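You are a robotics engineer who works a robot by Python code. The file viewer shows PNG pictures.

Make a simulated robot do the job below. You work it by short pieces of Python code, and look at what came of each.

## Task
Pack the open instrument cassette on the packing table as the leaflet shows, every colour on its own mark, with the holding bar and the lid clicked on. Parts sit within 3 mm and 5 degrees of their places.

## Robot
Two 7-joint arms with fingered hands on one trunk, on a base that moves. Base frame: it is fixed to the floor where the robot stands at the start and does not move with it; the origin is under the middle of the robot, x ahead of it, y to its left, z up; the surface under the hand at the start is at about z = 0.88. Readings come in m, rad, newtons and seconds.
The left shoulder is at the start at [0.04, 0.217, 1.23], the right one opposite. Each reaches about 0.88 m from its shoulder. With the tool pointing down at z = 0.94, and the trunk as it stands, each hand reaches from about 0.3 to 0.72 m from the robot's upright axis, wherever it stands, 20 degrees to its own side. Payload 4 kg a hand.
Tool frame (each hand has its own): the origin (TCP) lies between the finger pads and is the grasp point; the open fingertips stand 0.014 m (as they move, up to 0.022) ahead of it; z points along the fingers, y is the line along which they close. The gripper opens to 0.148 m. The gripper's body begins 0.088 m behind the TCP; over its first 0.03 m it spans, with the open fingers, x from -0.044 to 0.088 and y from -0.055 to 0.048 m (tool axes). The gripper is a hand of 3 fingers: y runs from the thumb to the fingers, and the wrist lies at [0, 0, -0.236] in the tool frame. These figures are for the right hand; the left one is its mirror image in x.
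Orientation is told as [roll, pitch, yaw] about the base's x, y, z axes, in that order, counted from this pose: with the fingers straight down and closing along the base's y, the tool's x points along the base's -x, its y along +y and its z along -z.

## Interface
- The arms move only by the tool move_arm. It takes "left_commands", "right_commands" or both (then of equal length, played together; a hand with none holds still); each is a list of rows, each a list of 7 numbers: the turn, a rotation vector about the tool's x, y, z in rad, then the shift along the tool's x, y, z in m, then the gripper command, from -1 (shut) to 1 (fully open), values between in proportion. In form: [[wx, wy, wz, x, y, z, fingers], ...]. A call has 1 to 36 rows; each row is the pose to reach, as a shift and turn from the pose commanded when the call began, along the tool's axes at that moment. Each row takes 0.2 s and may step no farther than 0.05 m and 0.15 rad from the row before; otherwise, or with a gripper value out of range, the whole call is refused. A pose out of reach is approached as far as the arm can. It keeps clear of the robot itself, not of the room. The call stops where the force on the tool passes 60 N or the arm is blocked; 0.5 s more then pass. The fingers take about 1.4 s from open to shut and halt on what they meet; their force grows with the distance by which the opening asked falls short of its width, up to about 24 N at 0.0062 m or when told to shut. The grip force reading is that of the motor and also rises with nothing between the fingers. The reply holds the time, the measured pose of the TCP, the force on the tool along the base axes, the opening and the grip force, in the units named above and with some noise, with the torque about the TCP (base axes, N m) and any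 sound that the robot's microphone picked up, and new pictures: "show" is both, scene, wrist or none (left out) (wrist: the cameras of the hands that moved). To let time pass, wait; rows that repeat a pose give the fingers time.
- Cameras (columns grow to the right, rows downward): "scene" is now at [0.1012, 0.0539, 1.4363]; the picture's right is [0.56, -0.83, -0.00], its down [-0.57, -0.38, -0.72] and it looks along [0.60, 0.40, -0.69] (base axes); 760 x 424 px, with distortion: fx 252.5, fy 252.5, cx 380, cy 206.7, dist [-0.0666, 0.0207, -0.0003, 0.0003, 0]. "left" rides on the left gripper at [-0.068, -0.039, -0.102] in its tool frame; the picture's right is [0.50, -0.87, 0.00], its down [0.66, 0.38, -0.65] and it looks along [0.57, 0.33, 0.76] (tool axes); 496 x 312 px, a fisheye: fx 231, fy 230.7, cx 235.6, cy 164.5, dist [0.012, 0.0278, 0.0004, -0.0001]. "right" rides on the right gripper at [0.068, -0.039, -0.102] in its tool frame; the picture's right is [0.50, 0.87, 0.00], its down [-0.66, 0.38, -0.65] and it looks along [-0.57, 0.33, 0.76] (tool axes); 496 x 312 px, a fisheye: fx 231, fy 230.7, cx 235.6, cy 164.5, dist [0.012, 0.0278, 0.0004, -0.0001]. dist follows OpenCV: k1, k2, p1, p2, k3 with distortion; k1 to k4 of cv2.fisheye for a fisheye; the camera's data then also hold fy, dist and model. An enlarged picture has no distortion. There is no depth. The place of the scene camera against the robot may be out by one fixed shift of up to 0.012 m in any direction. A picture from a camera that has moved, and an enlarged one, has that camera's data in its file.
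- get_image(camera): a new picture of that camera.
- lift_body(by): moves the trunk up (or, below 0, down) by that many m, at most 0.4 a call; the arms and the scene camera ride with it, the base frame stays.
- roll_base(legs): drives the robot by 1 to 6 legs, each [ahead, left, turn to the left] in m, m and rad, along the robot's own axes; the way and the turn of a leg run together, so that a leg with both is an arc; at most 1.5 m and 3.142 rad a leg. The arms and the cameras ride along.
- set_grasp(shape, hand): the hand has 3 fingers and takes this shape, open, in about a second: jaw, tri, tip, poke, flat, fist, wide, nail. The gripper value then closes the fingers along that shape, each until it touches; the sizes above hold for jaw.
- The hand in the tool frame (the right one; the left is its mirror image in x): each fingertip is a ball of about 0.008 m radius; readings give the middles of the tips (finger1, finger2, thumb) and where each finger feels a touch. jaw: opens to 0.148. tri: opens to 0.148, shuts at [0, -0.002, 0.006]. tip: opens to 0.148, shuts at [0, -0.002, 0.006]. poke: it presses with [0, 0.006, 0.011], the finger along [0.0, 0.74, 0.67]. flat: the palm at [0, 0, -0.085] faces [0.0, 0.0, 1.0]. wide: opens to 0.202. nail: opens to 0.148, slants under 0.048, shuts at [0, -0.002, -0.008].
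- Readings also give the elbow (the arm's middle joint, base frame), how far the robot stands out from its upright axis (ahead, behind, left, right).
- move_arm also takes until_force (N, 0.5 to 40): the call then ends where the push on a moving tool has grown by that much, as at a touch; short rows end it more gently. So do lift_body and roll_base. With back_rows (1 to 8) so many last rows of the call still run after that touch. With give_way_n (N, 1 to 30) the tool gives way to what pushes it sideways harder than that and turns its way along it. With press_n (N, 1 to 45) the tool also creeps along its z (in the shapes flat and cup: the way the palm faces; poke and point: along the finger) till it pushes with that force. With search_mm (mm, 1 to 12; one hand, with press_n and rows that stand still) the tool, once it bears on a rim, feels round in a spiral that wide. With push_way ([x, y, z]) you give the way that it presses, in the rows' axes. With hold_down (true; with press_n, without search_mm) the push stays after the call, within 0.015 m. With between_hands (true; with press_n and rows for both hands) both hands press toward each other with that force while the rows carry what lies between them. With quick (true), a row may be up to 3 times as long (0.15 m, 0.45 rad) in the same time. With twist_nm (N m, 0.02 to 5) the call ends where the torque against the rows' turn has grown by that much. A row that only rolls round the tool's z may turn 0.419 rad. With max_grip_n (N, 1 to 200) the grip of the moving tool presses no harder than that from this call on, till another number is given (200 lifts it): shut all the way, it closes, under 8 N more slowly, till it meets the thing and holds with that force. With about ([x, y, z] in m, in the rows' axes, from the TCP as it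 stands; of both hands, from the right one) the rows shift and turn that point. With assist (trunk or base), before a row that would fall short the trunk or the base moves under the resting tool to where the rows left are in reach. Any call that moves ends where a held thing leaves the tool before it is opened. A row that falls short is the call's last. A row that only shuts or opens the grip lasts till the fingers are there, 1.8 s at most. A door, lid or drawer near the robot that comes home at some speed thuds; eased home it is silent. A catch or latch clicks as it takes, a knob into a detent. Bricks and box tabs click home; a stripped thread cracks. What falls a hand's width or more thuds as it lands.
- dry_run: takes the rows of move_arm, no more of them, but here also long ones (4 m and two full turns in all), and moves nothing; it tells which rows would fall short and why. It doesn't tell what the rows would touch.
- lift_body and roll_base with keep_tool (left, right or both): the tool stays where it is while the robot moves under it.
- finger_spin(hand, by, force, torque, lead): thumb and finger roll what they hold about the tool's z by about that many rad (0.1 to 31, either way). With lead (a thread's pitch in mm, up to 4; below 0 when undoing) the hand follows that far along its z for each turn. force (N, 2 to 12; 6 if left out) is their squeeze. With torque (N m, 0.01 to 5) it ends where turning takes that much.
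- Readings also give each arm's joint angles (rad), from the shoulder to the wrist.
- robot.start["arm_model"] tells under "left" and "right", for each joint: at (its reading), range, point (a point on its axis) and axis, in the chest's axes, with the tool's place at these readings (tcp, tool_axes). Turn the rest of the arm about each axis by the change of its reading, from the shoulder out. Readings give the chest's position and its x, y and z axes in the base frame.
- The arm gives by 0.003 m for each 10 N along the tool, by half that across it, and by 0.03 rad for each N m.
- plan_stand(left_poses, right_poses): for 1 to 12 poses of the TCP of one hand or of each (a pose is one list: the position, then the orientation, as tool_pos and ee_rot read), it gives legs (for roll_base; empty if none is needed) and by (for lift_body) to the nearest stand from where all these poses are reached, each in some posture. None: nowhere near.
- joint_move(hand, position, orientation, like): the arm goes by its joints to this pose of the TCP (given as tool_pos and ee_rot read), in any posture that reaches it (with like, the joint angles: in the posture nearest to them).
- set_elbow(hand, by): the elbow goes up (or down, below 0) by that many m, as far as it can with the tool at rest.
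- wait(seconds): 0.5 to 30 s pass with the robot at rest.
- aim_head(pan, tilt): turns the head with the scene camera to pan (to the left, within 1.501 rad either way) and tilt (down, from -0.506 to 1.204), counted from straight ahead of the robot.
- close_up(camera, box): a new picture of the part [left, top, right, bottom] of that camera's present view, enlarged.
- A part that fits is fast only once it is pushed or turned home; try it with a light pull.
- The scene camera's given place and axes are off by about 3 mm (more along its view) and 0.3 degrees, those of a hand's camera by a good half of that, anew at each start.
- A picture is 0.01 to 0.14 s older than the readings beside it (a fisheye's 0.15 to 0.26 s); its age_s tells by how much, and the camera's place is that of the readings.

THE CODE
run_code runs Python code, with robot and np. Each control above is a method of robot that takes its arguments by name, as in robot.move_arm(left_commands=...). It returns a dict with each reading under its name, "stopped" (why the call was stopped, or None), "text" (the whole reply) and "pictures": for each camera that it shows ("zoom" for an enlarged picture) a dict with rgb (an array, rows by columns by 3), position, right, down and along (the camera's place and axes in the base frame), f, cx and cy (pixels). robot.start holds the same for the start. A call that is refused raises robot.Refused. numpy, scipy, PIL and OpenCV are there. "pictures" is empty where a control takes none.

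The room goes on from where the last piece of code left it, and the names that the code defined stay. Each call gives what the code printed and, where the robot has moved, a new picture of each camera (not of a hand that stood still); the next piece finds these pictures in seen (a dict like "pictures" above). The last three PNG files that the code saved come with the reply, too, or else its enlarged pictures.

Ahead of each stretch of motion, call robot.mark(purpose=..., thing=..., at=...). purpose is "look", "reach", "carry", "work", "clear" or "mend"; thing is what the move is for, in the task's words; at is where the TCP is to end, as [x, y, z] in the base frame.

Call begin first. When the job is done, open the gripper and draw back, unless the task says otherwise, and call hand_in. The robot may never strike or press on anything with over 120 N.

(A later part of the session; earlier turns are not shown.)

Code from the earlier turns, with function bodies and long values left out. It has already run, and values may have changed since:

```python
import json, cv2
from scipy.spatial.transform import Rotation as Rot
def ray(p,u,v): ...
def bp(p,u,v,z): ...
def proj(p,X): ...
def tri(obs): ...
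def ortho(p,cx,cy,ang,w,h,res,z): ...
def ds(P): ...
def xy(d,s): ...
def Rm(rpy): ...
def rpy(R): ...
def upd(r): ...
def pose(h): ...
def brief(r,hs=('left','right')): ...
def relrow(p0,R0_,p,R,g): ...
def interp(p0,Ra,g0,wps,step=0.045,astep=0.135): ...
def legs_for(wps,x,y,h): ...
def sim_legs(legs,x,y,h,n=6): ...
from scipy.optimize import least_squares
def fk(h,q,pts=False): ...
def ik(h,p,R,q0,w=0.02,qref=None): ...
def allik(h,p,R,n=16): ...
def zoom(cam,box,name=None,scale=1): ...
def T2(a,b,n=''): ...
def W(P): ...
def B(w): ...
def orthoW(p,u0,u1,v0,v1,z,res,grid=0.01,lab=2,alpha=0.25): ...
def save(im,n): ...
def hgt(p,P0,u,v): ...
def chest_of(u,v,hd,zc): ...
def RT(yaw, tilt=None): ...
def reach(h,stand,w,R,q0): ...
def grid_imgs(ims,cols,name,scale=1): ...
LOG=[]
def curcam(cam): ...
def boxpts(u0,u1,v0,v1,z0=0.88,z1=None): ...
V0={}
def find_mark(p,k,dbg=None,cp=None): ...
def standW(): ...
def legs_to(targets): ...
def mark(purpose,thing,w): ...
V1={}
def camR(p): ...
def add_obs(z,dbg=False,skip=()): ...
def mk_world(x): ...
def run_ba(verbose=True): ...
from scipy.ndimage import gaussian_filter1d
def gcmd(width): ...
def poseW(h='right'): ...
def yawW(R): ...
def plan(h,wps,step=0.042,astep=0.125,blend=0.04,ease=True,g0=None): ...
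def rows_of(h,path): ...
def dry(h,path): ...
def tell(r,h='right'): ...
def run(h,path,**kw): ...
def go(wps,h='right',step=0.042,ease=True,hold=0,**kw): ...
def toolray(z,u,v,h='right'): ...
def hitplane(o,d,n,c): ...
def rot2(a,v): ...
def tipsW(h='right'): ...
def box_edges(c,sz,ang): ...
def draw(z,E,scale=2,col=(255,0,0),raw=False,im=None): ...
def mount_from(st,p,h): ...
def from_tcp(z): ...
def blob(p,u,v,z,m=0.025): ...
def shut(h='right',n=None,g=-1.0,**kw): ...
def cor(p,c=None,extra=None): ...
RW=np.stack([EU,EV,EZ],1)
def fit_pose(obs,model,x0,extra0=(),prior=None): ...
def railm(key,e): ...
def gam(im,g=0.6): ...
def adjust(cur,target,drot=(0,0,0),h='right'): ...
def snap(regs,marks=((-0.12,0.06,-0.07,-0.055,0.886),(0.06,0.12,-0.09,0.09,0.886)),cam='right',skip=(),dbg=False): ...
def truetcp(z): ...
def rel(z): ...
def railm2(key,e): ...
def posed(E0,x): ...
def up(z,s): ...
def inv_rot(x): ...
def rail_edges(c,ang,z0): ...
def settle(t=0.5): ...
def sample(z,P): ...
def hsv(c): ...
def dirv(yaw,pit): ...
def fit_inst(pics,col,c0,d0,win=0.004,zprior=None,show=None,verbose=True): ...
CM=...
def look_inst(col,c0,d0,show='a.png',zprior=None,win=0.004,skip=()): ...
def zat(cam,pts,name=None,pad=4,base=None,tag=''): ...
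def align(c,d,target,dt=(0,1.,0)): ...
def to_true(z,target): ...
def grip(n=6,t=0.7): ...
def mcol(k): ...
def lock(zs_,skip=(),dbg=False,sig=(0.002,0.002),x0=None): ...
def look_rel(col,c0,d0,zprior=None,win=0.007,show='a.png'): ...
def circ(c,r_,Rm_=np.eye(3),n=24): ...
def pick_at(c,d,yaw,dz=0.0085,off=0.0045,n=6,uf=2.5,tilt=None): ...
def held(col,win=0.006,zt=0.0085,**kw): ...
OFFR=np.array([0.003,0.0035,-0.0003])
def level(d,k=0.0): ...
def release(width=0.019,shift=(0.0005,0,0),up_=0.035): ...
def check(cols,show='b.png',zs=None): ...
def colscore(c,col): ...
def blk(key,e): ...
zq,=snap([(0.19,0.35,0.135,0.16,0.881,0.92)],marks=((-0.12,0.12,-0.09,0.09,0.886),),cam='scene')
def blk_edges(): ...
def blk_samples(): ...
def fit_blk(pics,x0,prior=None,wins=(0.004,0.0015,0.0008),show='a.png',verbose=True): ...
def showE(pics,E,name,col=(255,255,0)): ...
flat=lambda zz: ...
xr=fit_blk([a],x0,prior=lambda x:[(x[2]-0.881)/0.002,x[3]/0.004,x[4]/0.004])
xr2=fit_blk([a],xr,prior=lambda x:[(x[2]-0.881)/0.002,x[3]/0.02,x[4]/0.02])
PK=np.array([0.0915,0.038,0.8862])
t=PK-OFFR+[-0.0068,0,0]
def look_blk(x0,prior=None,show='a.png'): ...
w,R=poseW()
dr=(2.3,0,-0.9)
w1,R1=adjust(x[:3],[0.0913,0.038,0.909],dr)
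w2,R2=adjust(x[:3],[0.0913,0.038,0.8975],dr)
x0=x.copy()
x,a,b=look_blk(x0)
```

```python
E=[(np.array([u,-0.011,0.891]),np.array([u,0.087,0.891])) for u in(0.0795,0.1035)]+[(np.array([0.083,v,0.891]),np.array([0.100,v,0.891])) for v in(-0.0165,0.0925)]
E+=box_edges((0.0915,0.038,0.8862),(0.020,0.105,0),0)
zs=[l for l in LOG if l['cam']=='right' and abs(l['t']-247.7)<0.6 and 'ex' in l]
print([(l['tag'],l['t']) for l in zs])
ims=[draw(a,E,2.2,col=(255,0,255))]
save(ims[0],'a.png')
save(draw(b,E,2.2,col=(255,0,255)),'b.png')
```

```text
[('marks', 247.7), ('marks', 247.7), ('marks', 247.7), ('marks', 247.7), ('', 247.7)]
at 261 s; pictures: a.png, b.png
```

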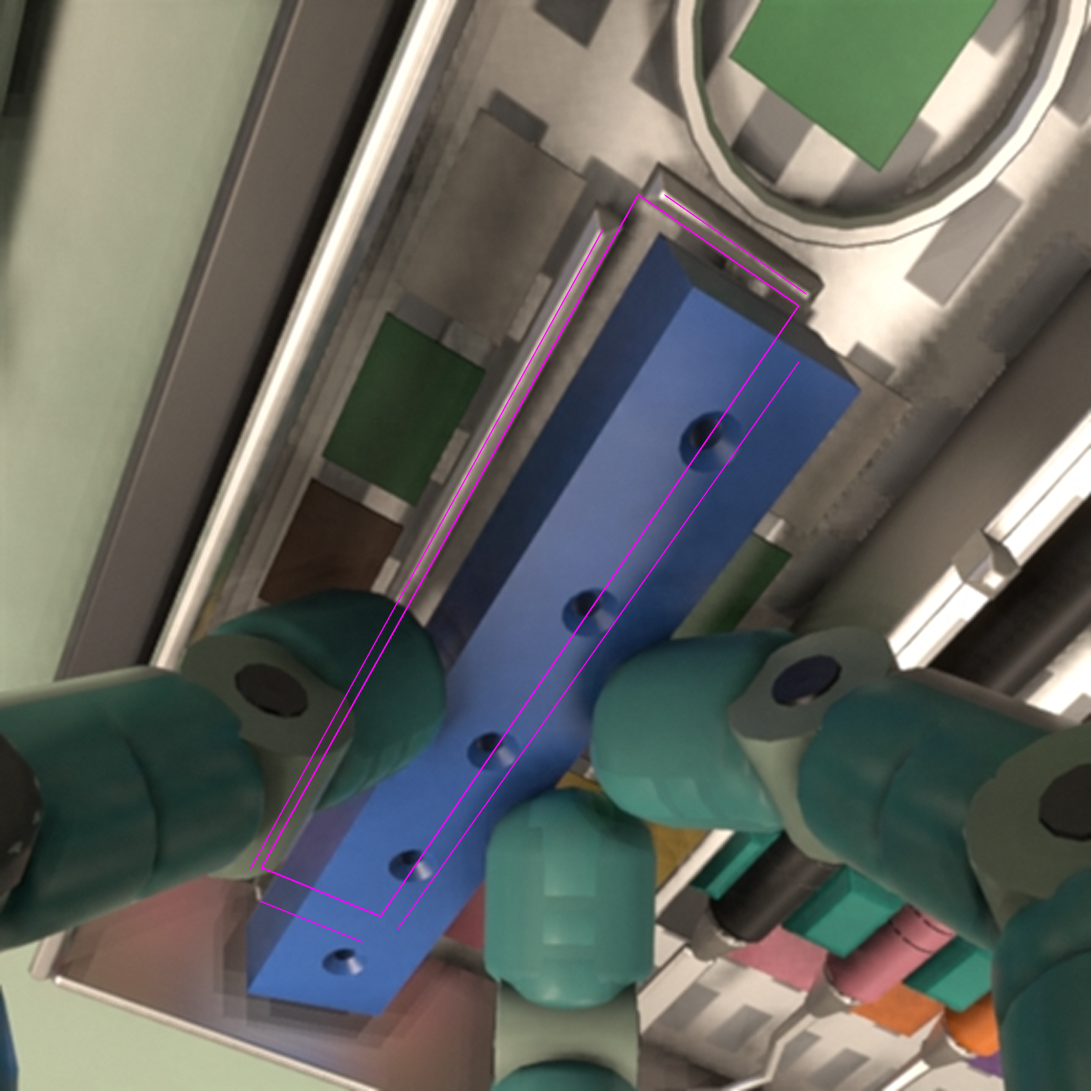

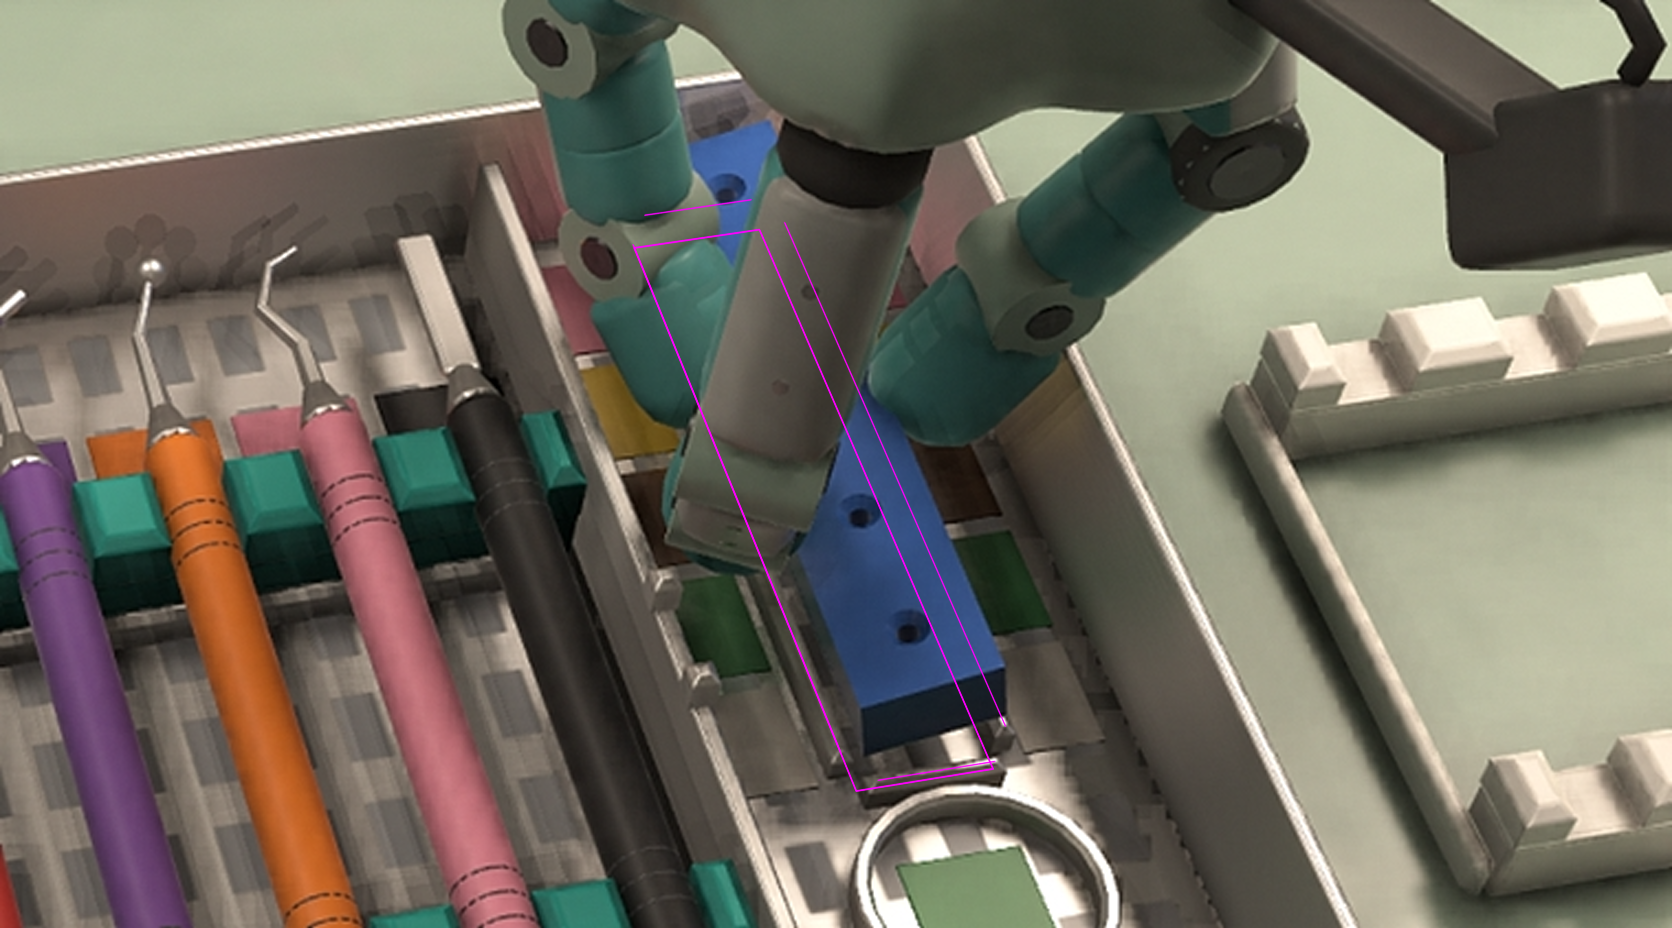

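```python
w2,R2=adjust(x[:3],[0.0914,0.0379,0.8912],(0.1,0,0.5))
r=go([(w2,R2,None,0.002)],until_force=2,ease=False);r=settle();tell(r)
x0=x.copy();x0[:3]=poseW()[0]-w2+[0.0914,0.0379,0.8912];x0[5]=0
x,a,b=look_blk(x0)
```

```text
t=261.8 stop=None W=[ 79.8  33.2 909.3] rpy=[-0.4  -2.29  0.63] F=[ 0.4  0.2 -0.6] T=[-0.01 -0.01 -0.02] w=0.0220 gf=6.3
   | right_touch: [[0.0112, 0.0033, 0.0117], [-0.0081, 0.0033, 0.0134], [0.0005, -0.015, 0.0066]]
   | right joints allow a turn about the tool's z of: [2.793, -3.665]
t=262.3 stop=None W=[ 79.9  33.2 909.1] rpy=[-0.4  -2.29  0.63] F=[ 0.3  1.2 -0.3] T=[-0.03 -0.    0.01] w=0.0220 gf=6.1
   | right_mean force: [-0.3, 0.02, -0.56]
   | right_touch: [[0.011, 0.004, 0.0121], [-0.008, 0.0036, 0.0141], [0.0002, -0.0155, 0.007]]
right edges 279 / 308 (u:113) marks 14 ex [-2.35 -0.17  0.89 -0.05  0.15  0.39] rms 0.15
tcp by marks [ 83.57  36.86 908.4 ] reading [ 79.9   33.17 909.1 ]
scene edges 350 / 407 (u:194) marks 22 ex [-0.33  0.36 -0.63 -0.41 -0.33 -0.14] rms 0.16
block [ 91.96  37.29 891.  ] [ -1.75 -13.99  -0.21] sd [0.08 0.07 0.09] [0.08 0.36 0.07] n [198, 109] med 0.11
in tool [ 0.3 -8.3 17.5]
at 262 s; pictures: scene, right, a.png
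```

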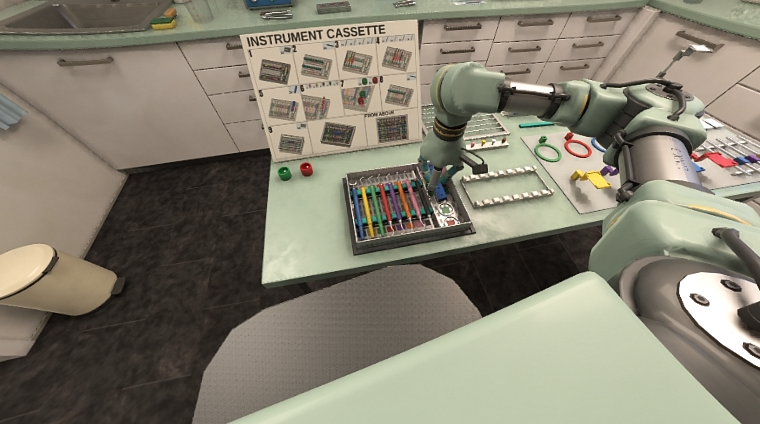

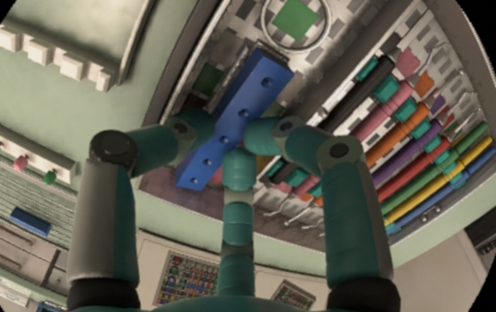

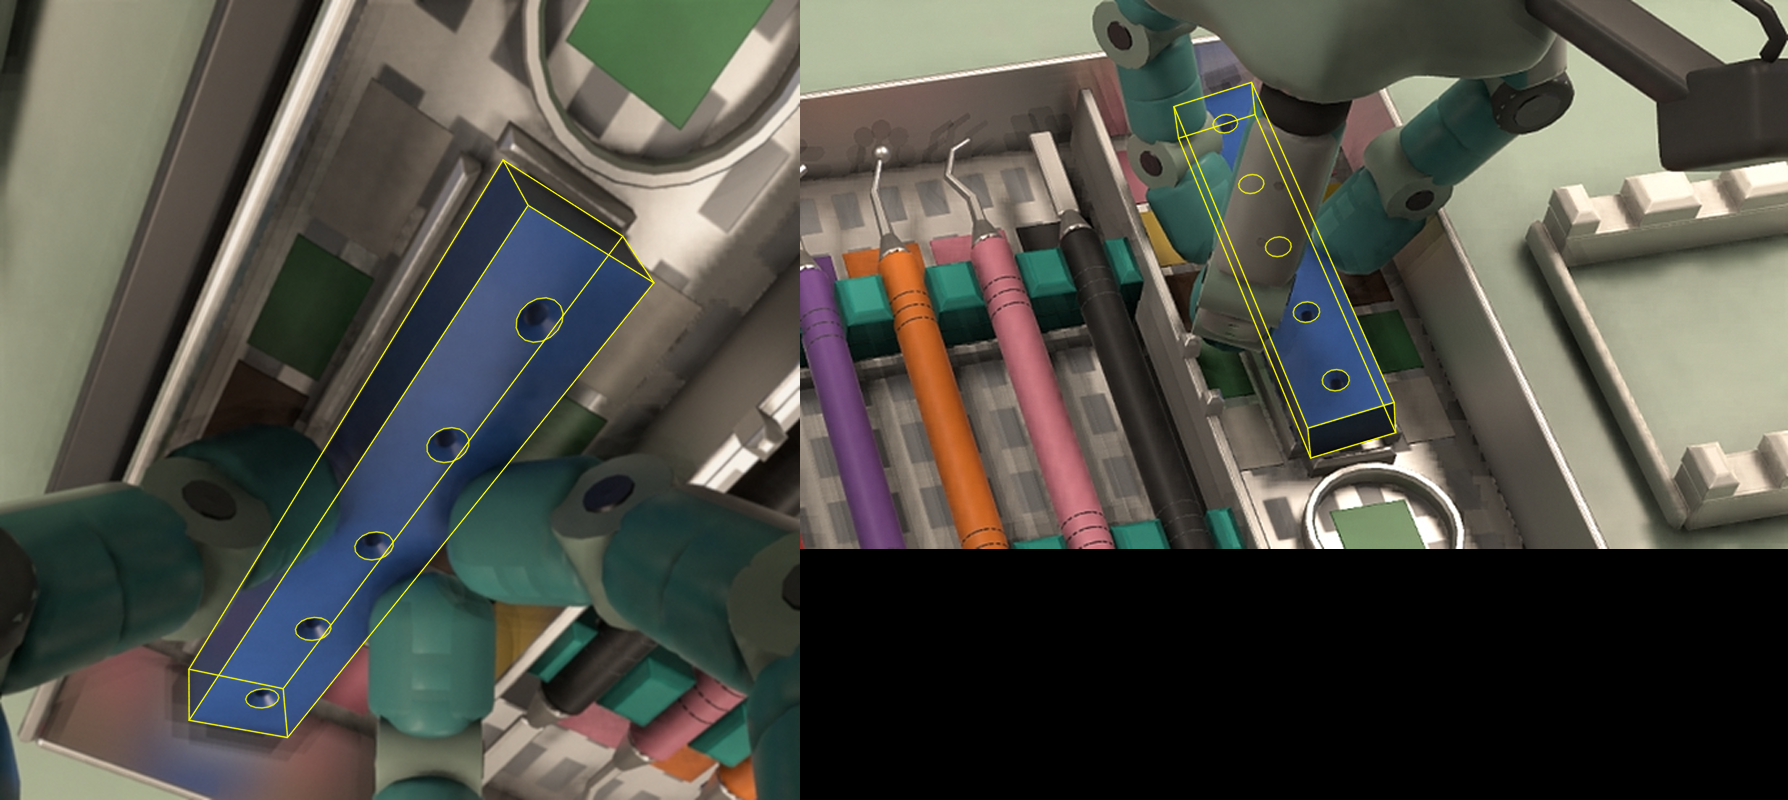

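```python
w,R=poseW();w=w+[-0.0005,0.0011,-0.0008]
r=go([(w,R,None)],ease=False,hold=1)
mark('clear','blue bur block',w+[-0.004,0,0.04])
r=go([(w+[0,0,0.0005],R,gcmd(0.0295))],ease=False)
r=go([(w+[0,0,0.012],R,None,0.006),(w+[0,0,0.04],RT(0),None,0.02)]);settle()
x,a,b=look_blk(np.r_[PK,0,0,0])
```

```text
t=263.0 stop=None W=[ 79.5  34.5 907.4] rpy=[-0.4  -2.29  0.63] F=[ 0.2 -0.5  0. ] T=[-0.03 -0.02  0.02] w=0.0219 gf=6.1
   | right_touch: [[0.0105, 0.0039, 0.0121], [-0.0078, 0.0027, 0.0131], [0.0005, -0.0154, 0.0073]]
   | right joints allow a turn about the tool's z of: [2.793, -3.665]
t=264.1 stop=None W=[ 80.2  33.6 909.7] rpy=[-0.4  -2.29  0.63] F=[ 0.   0.  -0.3] T=[ 0.    0.05 -0.01] w=0.0292 gf=0.0
   | right joints allow a turn about the tool's z of: [2.793, -3.665]
t=265.9 stop=None W=[ 78.1  36.1 948.3] rpy=[-0.17 -0.06  0.12] F=[-0.4 -0.8  0. ] T=[-0.02  0.01 -0.02] w=0.0292 gf=0.1
   | right joints allow a turn about the tool's z of: [2.967, -3.84]
right edges 514 / 539 (u:242) marks 19 ex [-2.3   1.63  2.17  4.85  0.5  -1.05] rms 0.15
tcp by marks [ 81.42  39.03 947.74] reading [ 78.26  35.9  948.2 ]
scene edges 439 / 522 (u:245) marks 23 ex [-0.07  0.29 -0.7  -0.59 -0.79  0.05] rms 0.17
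block [ 91.35  38.23 885.87] [-0.07 -0.54 -0.04] sd [0.13 0.06 0.09] [0.11 0.64 0.06] n [177, 146] med 0.17
in tool [ 0.7 -9.7 61.9]
at 266 s; pictures: scene, right, a.png
```

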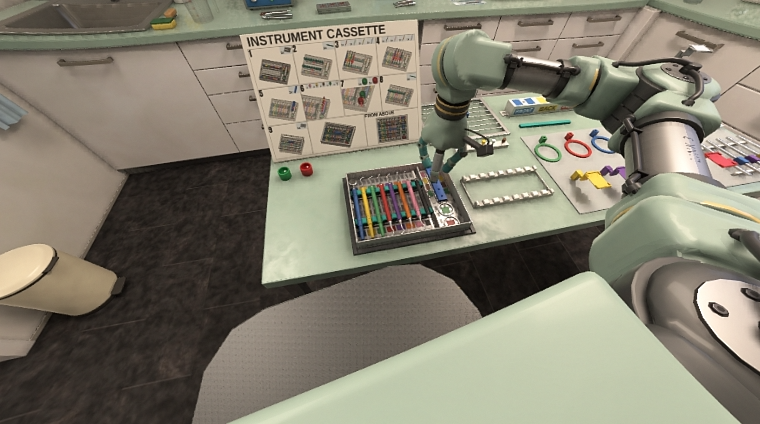

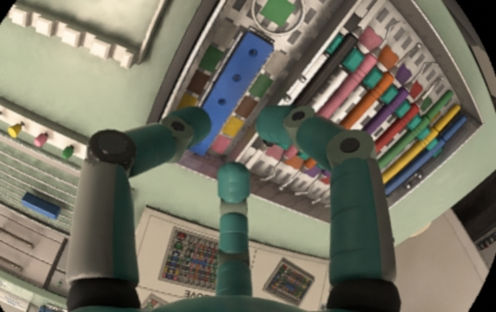

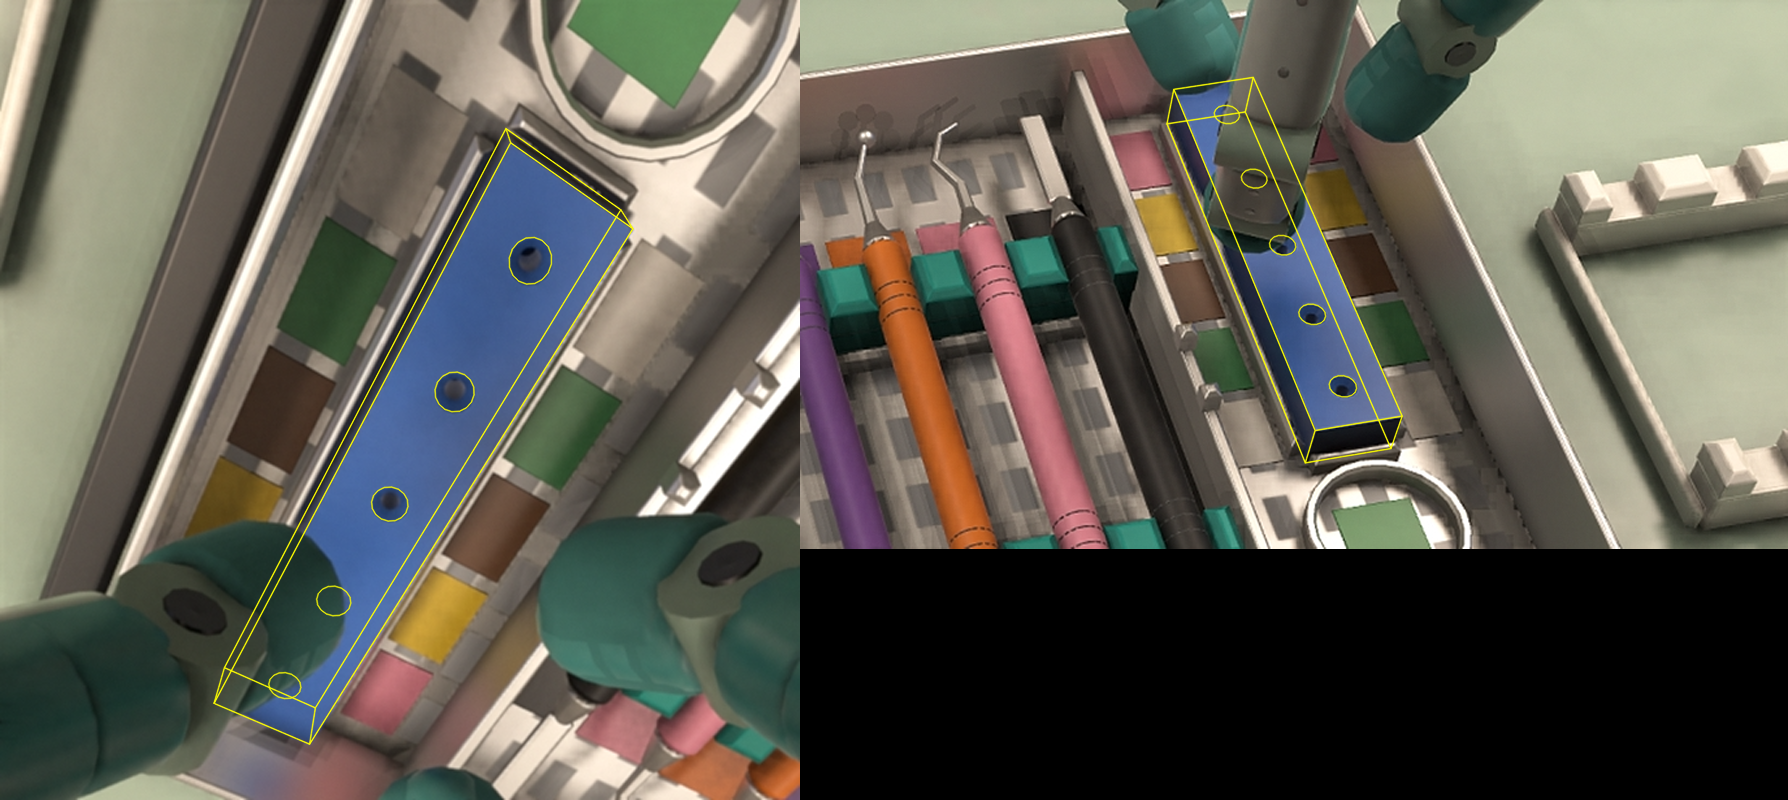

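```python
XB=x.copy()
qa,=snap([(0.19,0.35,0.135,0.16,0.881,0.92)],marks=CM)
qs,=snap([(0.19,0.35,0.135,0.16,0.881,0.92)],marks=((-0.12,0.12,-0.09,0.09,0.886),),cam='scene')
save(up(qa,2.5),'a.png');save(up(qs,2),'b.png')
print([(l['t'],l['cam'],l['tag']) for l in LOG if l['t']<40][:60])
print(list(V0.keys()),list(V1.keys()))
```

```text
right edges 518 / 544 (u:245) marks 19 ex [-2.32  1.67  2.21  5.11  0.62 -1.02] rms 0.15
tcp by marks [ 81.41  39.06 947.72] reading [ 78.26  35.9  948.2 ]
scene edges 434 / 516 (u:243) marks 23 ex [-0.06  0.26 -0.71 -0.63 -0.8   0.09] rms 0.17
[(17.7, 'scene', 'cas'), (17.7, 'right', 'cas'), (17.7, 'scene', 'left'), (17.7, 'right', 'left'), (17.7, 'scene', 'rb'), (17.7, 'right', 'rb'), (17.7, 'scene', 'rack'), (17.7, 'right', 'rack'), (17.7, 'scene', 'burs'), (17.7, 'right', 'burs'), (17.7, 'scene', 'lid'), (17.7, 'scene', 'bar'), (17.7, 'scene', 'yel'), (17.7, 'scene', 'cups'), (17.7, 'right', 'cups'), (23.1, 'scene', 'cas'), (23.1, 'scene', 'left'), (23.1, 'scene', 'rb'), (23.1, 'scene', 'rack'), (23.1, 'scene', 'burs'), (23.1, 'scene', 'lid'), (23.1, 'scene', 'cups'), (23.1, 'right', 'cas'), (30.6, 'scene', ''), (30.6, 'right', ''), (30.6, 'right', ''), (33.3, 'right', ''), (33.3, 'scene', ''), (33.3, 'right', ''), (34.6, 'right', ''), (35.1, 'right', ''), (38.4, 'right', ''), (38.4, 'right', '')]
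[('cas', 'scene'), ('cas', 'right'), ('left', 'scene'), ('left', 'right'), ('rb', 'scene'), ('rb', 'right'), ('rack', 'scene'), ('rack', 'right'), ('burs', 'scene'), ('burs', 'right'), ('lid', 'scene'), ('bar', 'scene'), ('yel', 'scene'), ('cups', 'scene'), ('cups', 'right')] [('cas', 'scene'), ('left', 'scene'), ('rb', 'scene'), ('rack', 'scene'), ('burs', 'scene'), ('lid', 'scene'), ('cups', 'scene'), ('cas', 'right')]
at 266 s; pictures: a.png, b.png
```

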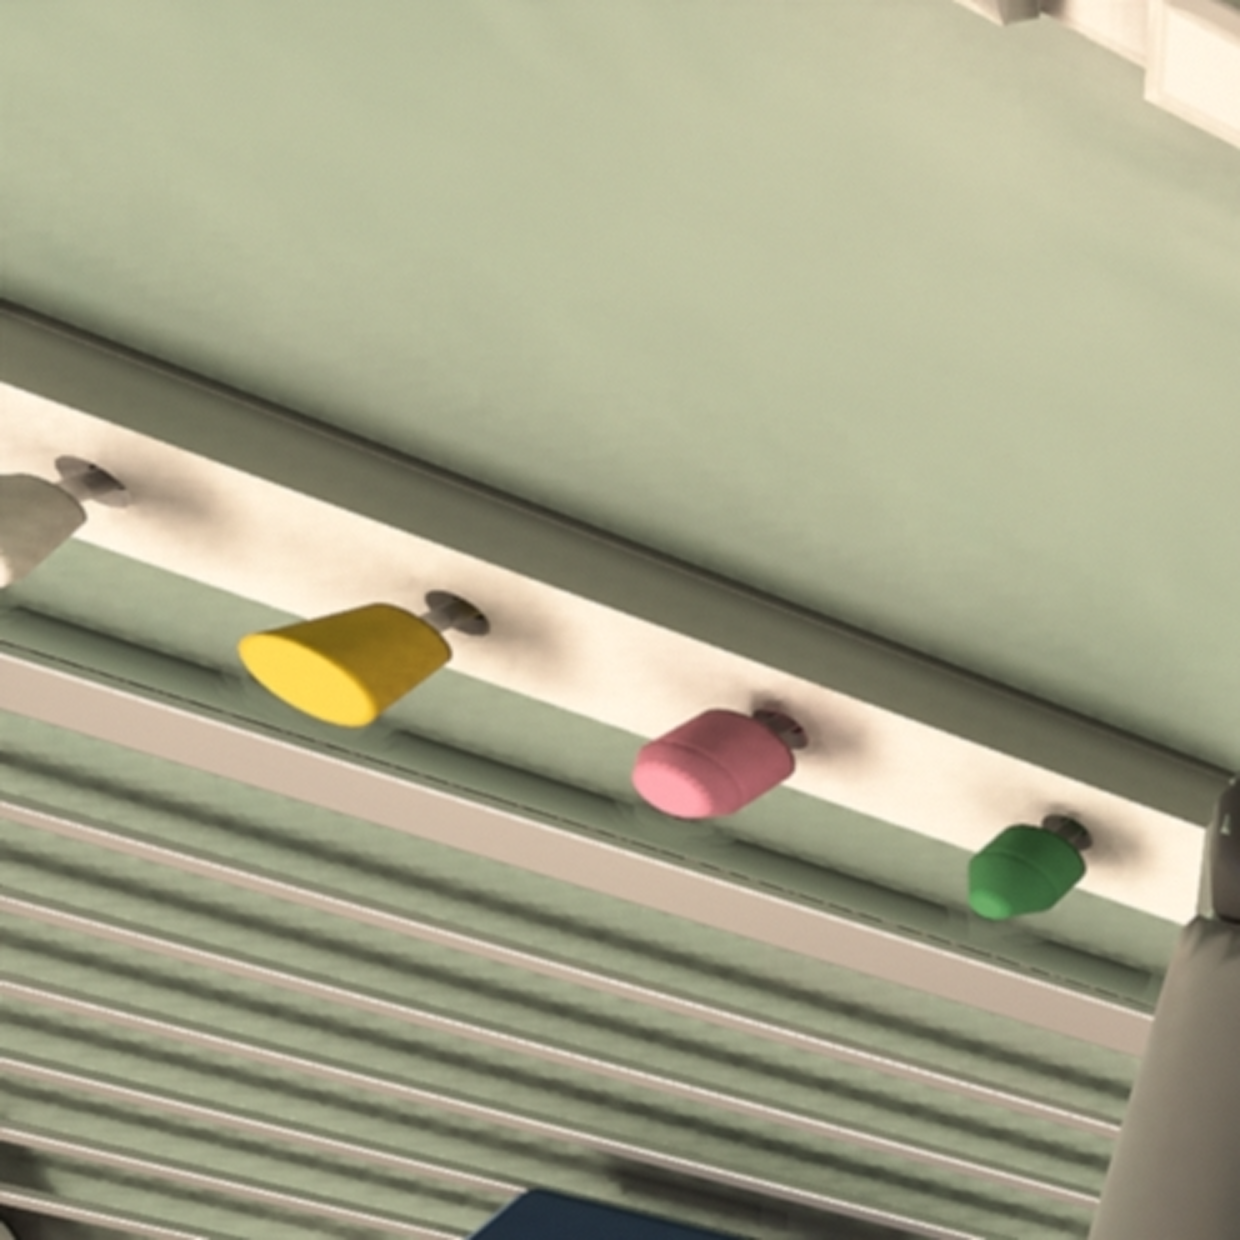

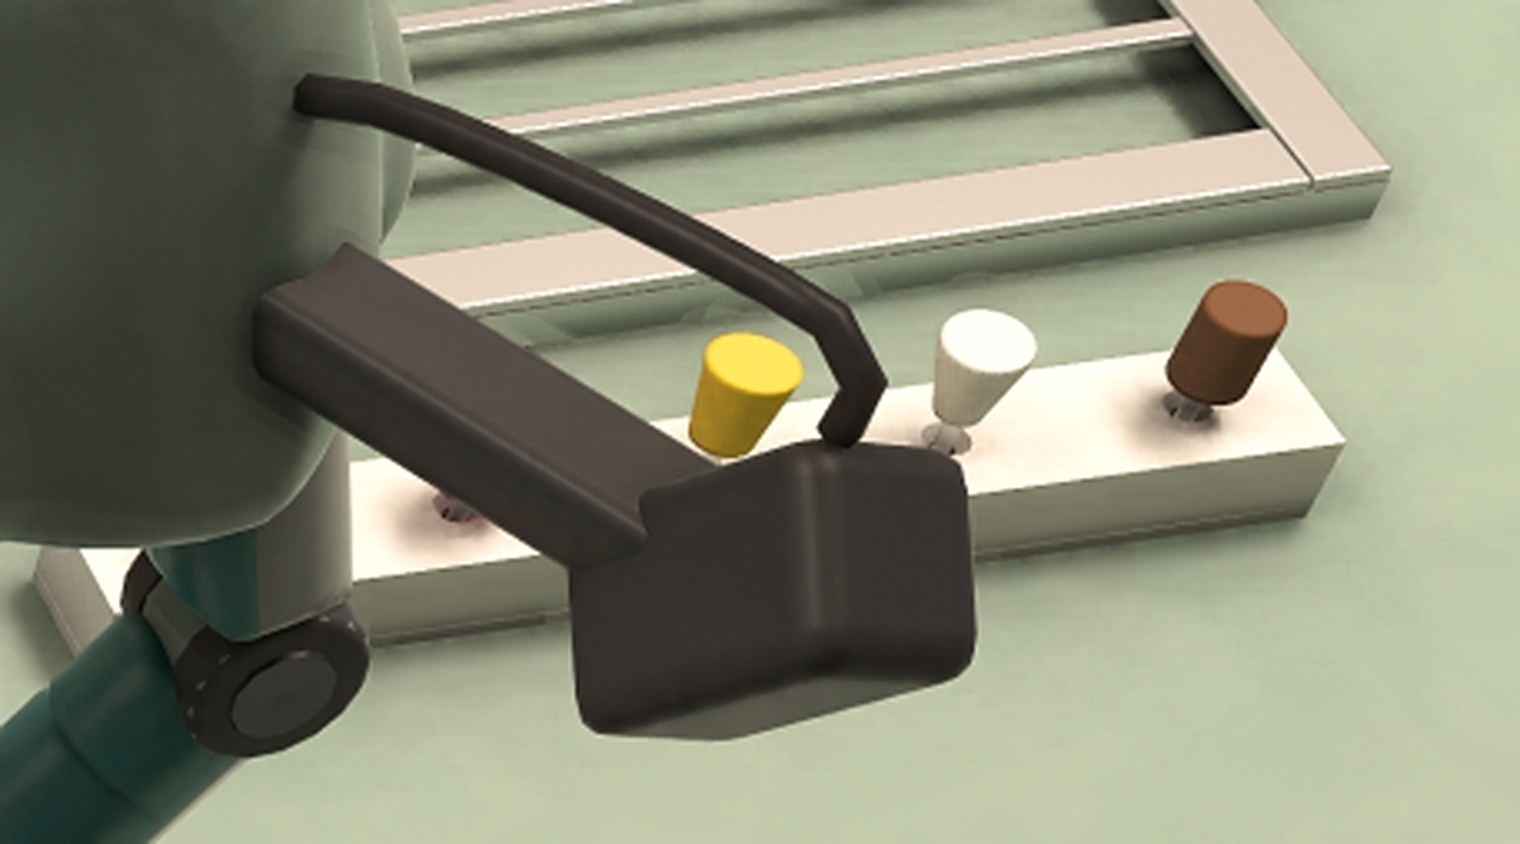

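```python
def strip(key,e):
    L,wd,H,p=e
    if key[0]=='h': return ((key[1]-2)*p,0,H)
    return (key[0]*L/2,key[1]*wd/2,key[2]*H)
obs=[(zq,2,108,610,(-1,-1,1)),(zq,2,1333,441,(1,-1,1)),(zq,2,1295,516,(1,-1,0)),(zq,2,88,684,(-1,-1,0)),(zq,2,1268,350,(1,1,1)),(zq,2,28,578,(-1,1,0)),
(zq,2,203,543,('h',0)),(zq,2,451,506,('h',1)),(zq,2,695,472,('h',2)),(zq,2,938,439,('h',3)),(zq,2,1178,406,('h',4)),
(qa,2.5,92,481,('h',3)),(qa,2.5,456,613,('h',2)),(qa,2.5,779,727,('h',1)),(qa,2.5,1066,833,('h',0))]
xs=fit_pose(obs,strip,[0.27,0.148,0.881,0,0,0],[0.16,0.02,0.013,0.032],prior=lambda x:[x[3]/0.001,x[4]/0.001])
def px(z,sc,u,v): return (cor(z),(u+.5)/sc-.5,(v+.5)/sc-.5)
P,e=tri([px(zq,2,744,366),px(qa,2.5,307,680)]);print('yellow top',W(P),e)
P,e=tri([px(zq,2,494,414),px(qa,2.5,672,788)]);print('pink top',W(P),e)
P,e=tri([px(zq,2,237,440),px(qa,2.5,992,903)]);print('green top',W(P),e)
```

```text
pos [267.76 151.01 880.6 ] deg [-0.  -0.  -0.1] extra [160.44  19.23  11.81  32.26] | sd [0.93 1.13 1.19] [0.06 0.06 0.17]
  res [-0.5  0.1 -0.4  0.1 -0.9 -0.5 -1.8 -0.3 -3.2 -3.  -0.5 -0.1 -1.1 -0.8 -1.   0.1 -0.4  0.2 -0.3  0.1  0.   0.1 -0.5 -1.5 -0.1 -1.4 -0.5  0.4 -0.4 -0.9 -0.1
 -0. ]
yellow top [0.2675 0.1502 0.9098] [0.0002, 0.0002]
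pink top [0.2346 0.148  0.9095] [0.0001, 0.0001]
green top [0.2016 0.1482 0.9105] [0.0004, 0.0004]
at 266 s; pictures: none, as the robot has not moved
```

```python
obs2=[o for o in obs if o[4] not in[(1,1,1),(-1,1,0)]]
xs=fit_pose(obs2,strip,[0.27,0.148,0.881,0,0,0],[0.16,0.02,0.013,0.032],prior=lambda x:[x[3]/0.001,x[4]/0.001,(x[2]-0.881)/0.0003])
t=np.array([0.2352,0.1495,0.938])-OFFR
path=plan('right',[(t+[-0.02,-0.015,0.012],RT(28),gcmd(0.021)),(t,RT(30),None,0.02)])
dry('right',path)
mark('reach','pink bur',np.r_[t[:2],0.912])
r=run('right',path);settle()
a=rel(zat('right',boxpts(0.215,0.255,0.13,0.165,0.885,0.912),pad=2))
b,=snap([(0.2,0.27,0.135,0.16,0.881,0.92)],marks=((-0.12,0.12,-0.09,0.09,0.886),),cam='scene')
save(up(a,2),'a.png');save(up(b,2),'b.png')
```

```text
pos [267.68 151.07 880.99] deg [-0.    0.    0.01] extra [160.25  20.32  11.51  32.26] | sd [0.39 0.49 0.29] [0.06 0.06 0.17]
  res [ 0.2  1.  -0.2  0.5 -0.4 -0.6 -0.9  0.1 -1.2 -0.9 -1.1 -0.1 -0.6 -0.1 -0.5 -0.2 -0.2 -0.3 -0.3 -0.6 -0.  -0.8 -0.4  0.8 -0.3 -0.6 -0.   0.  -0. ]
8 rows; every row is in reach
right 
t=268.4 stop=None W=[234.4 143.7 938. ] rpy=[ 0.06 -0.29 30.08] F=[ 0.   0.4 -0.1] T=[ 0.02 -0.01  0.01] w=0.0225 gf=0.0
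   | right joints allow a turn about the tool's z of: [4.363, -2.443]
scene edges 449 / 527 (u:252) marks 24 ex [-0.34 -0.55 -0.64 -2.12 -0.3  -0.34] rms 0.17
at 269 s; pictures: scene, right, a.png, b.png
```

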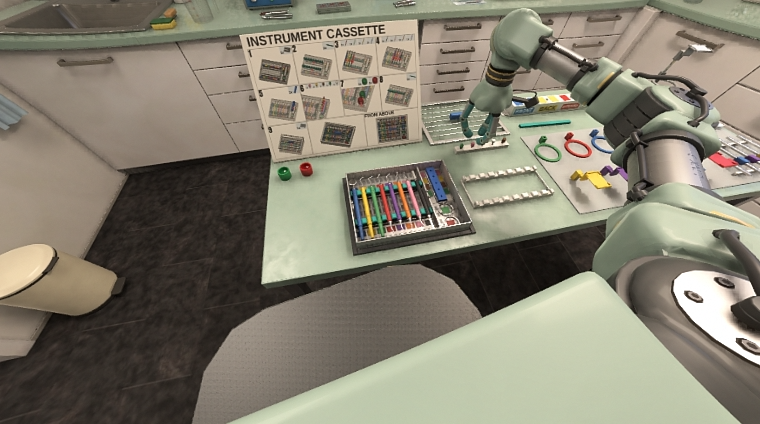

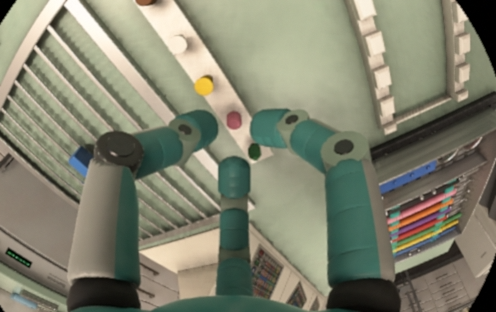

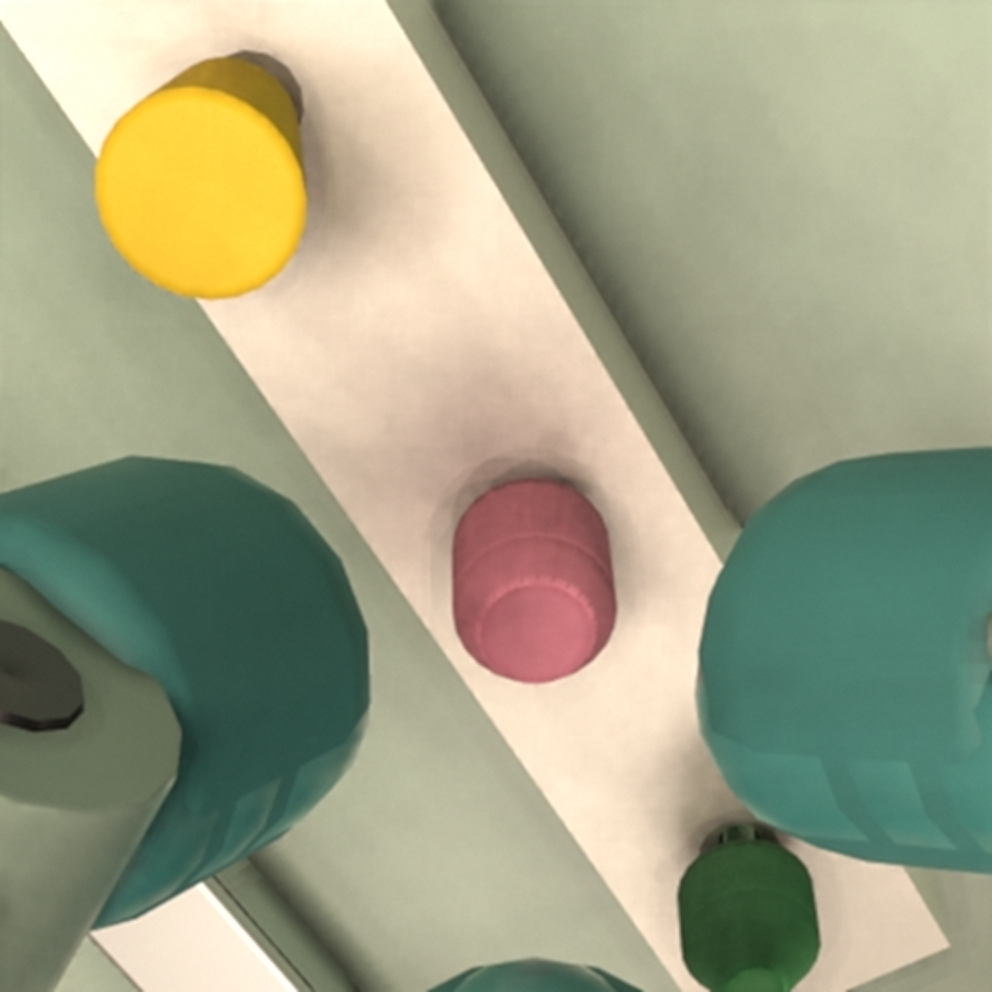

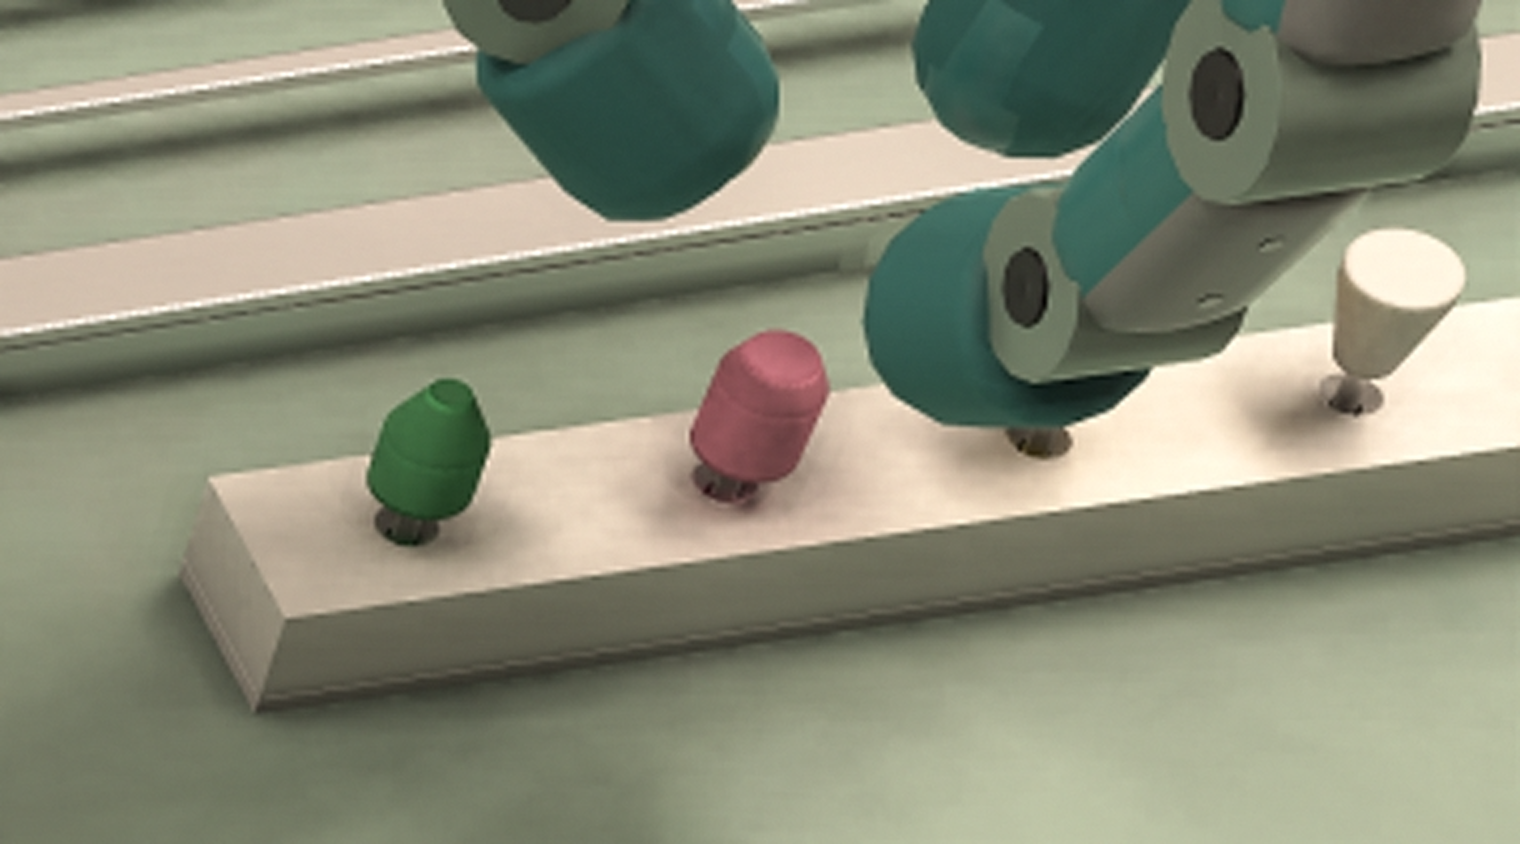

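```python
from scipy.spatial import ConvexHull
def axR(ax,ay): return Rot.from_rotvec([ax,ay,0]).as_matrix()
TH=np.radians(np.arange(0,360,6))
def rev_pts(x,prof):
    Rr=axR(x[3],x[4]);P=np.array([[r*np.cos(t),r*np.sin(t),h] for h,r in prof for t in TH]);return x[:3]+P@Rr.T
def hull2(z,x,prof):
    uv=proj(z['_q'],B(rev_pts(x,prof)));h=ConvexHull(uv);return uv[h.vertices],h.equations
def samp_px(z,uv):
    from scipy.ndimage import map_coordinates
    out=np.stack([map_coordinates(z['rgb'][...,k].astype(float),[uv[:,1],uv[:,0]],order=1,cval=np.nan) for k in range(3)],1);return out
def hscore(c,col):
    h=hsv(np.nan_to_num(c));dh=lambda a:np.abs((h[:,0]-a+180)%360-180)
    if col=='white': s=np.minimum((0.26-h[:,1])/0.1+0.5,(h[:,2]-0.33)/0.1+0.5)
    elif col=='brown': s=np.minimum((14-dh(20))/10+0.5,(h[:,1]-0.38)/0.2+0.5)
    elif col=='pink': s=np.minimum((18-dh(352))/10+0.5,(h[:,1]-0.25)/0.2+0.5)
    elif col=='green': s=np.minimum((24-dh(122))/10+0.5,(h[:,1]-0.35)/0.2+0.5)
    elif col=='yellow': s=np.minimum((14-dh(44))/10+0.5,(h[:,1]-0.5)/0.25+0.5)
    elif col=='red': s=np.minimum((14-dh(2))/10+0.5,(h[:,1]-0.5)/0.25+0.5)
    s=np.clip(s,0,1);s[np.isnan(c[:,0])]=0;return s
def sil_pts(z,x,prof,col,win):
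    V,_=hull2(z,x,prof);q=z['_q'];mpp=((B(x[:3])-q['position'])@q['along'])/z['f']
    V=np.vstack([V,V[:1]]);L=np.r_[0,np.cumsum(np.linalg.norm(np.diff(V,axis=0),axis=1))];out=[];cen=V[:-1].mean(0)
    at=lambda s:np.array([np.interp(s%L[-1],L,V[:,k]) for k in range(2)])
    for s in np.linspace(0,L[-1],70,endpoint=False):
        p=at(s);t=at(s+L[-1]/100)-at(s-L[-1]/100);t/=np.linalg.norm(t);n=np.array([t[1],-t[0]]);n*=np.sign(n@(p-cen))
        ts=np.arange(-win-0.0005,win+0.0008,0.00004)/mpp;cc=samp_px(z,p+ts[:,None]*n)
        if np.isnan(cc).any(): continue
        sc=hscore(cc,col)
        if sc[:6].mean()<0.5: continue
        k=np.nonzero(sc<0.5)[0]
        if len(k)==0 or k[0]>len(ts)-16: continue
        k=k[0];g=np.linalg.norm(gaussian_filter1d(cc,3,axis=0,order=1),axis=1);lo=max(0,k-8);k=lo+np.argmax(g[lo:k+8])
        o=hsv(cc[min(len(ts)-1,k+12)][None])[0]
        if 148<o[0]<190 and o[1]>0.25: continue
        out.append(p+ts[k]*n)
    return np.array(out).reshape(-1,2),mpp
def fit_rev(pics,col,prof_f,x0,e0=(),prior=None,wins=(0.003,0.001,0.0006),show='a.png',extra=None,verbose=True):
    x=np.r_[x0,e0];xi=x.copy()
    for z in pics: z['_q']=cor(z)
    for win in wins:
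        D=[sil_pts(z,x,prof_f(x[5:]),col,win) for z in pics]
        def f(x):
            res=[]
            for z,(P,mpp) in zip(pics,D):
                if len(P)==0: continue
                _,eq=hull2(z,x,prof_f(x[5:]));res+=list((P@eq[:,:2].T+eq[:,2]).max(1)*mpp/(0.0002 if z['cam']=='right' else 0.0004))
            res+=list((x[:3]-xi[:3])/0.005)+list((x[3:5]-xi[3:5])/0.1)+list((x[5:]-xi[5:])/0.001)
            if prior is not None: res+=list(prior(x))
            if extra is not None: res+=list(extra(x))
            return np.array(res)
        s=least_squares(f,x,x_scale=np.r_[[0.001]*3,0.05,0.05,[0.001]*len(e0)],loss='soft_l1',diff_step=None);x=s.x
    sd=np.sqrt(np.diag(np.linalg.pinv(s.jac.T@s.jac)));n=[len(d_[0]) for d_ in D]
    if verbose: print(col,'base',np.round(x[:3]*1000,2),'lean(u,v)',np.round(np.degrees([x[4],-x[3]]),1),'e',np.round(x[5:]*1000,2),'sd',np.round(sd[:3]*1000,2),np.round(np.degrees(sd[3:5]),1),'n',n,'med %.2f'%np.median(np.abs(s.fun[:max(1,sum(n))])))
    if show: show_rev(pics,x,prof_f(x[5:]),show,D)
    return x
def crop_at(z,P,half,size=520):
    q=cor(z);uv=proj(q,B(P))[0];mpp=((B(P)-q['position'])@q['along'])/z['f'];sc=size/(2*half/mpp)
    M=np.array([[sc,0,size/2-sc*uv[0]],[0,sc,size/2-sc*uv[1]]]);im=cv2.warpAffine(z['rgb'],M,(size,size),flags=cv2.INTER_CUBIC)
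    return im,(lambda p:np.atleast_2d(p)*sc+M[:,2]),(lambda p:(np.array(p,float)-M[:,2])/sc)
def show_rev(pics,x,prof,name,D=None,half=0.014):
    ims=[]
    for i,z in enumerate(pics):
        im,fw,_=crop_at(z,x[:3]+[0,0,0.003],half,440);V,_=hull2(z,x,prof)
        cv2.polylines(im,[np.round(fw(V)*16).astype(np.int32)],True,(0,255,255),1,cv2.LINE_AA,4)
        if D is not None:
            for p in D[i][0]: cv2.circle(im,tuple(np.round(fw(p)[0]).astype(int)),1,(0,0,255),-1)
        ims.append(im)
    save(np.hstack(ims),name)
PROF={'pink':(lambda e:[(0,e[0]-0.0004),(0.0005,e[0]),(e[1],e[0]),(e[2],e[3])],(0.0053,0.010,0.012,0.0038)),
 'green':(lambda e:[(0,e[0]-0.0004),(0.0005,e[0]),(e[1],e[0]),(e[2],e[3])],(0.0053,0.0065,0.012,0.002)),
 'yellow':(lambda e:[(0,e[0]),(e[2]-0.0005,e[1]),(e[2],e[1]-0.0004)],(0.0042,0.006,0.012)),
 'white':(lambda e:[(0,e[0]),(e[2]-0.0005,e[1]),(e[2],e[1]-0.0004)],(0.003,0.006,0.012)),
 'brown':(lambda e:[(0,e[0]-0.0004),(0.0005,e[0]),(e[1]-0.0005,e[0]),(e[1],e[0]-0.0004)],(0.0052,0.012))}
HS={c_:np.array([0.26768+(k-2)*0.03226,0.15107,0.8925]) for k,c_ in enumerate(['green','pink','yellow','white','brown'])}
XH={}
for c_,pics in(('pink',[zq,qa,b]),('green',[zq,qa,b]),('yellow',[zq,qa,qs])):
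    XH[c_]=fit_rev(pics,c_,PROF[c_][0],np.r_[HS[c_][:2]+[0,-0.001],0.8975,0,0],PROF[c_][1],show=c_+'.png')
```

```text
pink base [232.45 145.87 900.79] lean(u,v) [4.4 2.9] e [ 5.06  8.34 11.22  3.25] sd [0.4  0.58 0.48] [2.4 1.8] n [69, 70, 68] med 0.28
green base [201.58 148.12 899.73] lean(u,v) [0.1 0.5] e [ 4.84  6.29 11.25  1.82] sd [0.21 0.39 0.29] [3.  1.7] n [70, 70, 70] med 0.32
yellow base [267.75 150.95 897.99] lean(u,v) [3.9 3.7] e [ 3.94  5.77 11.42] sd [0.41 0.49 0.41] [1.3 1.1] n [70, 70, 70] med 0.47
at 269 s; pictures: pink.png, green.png, yellow.png
```

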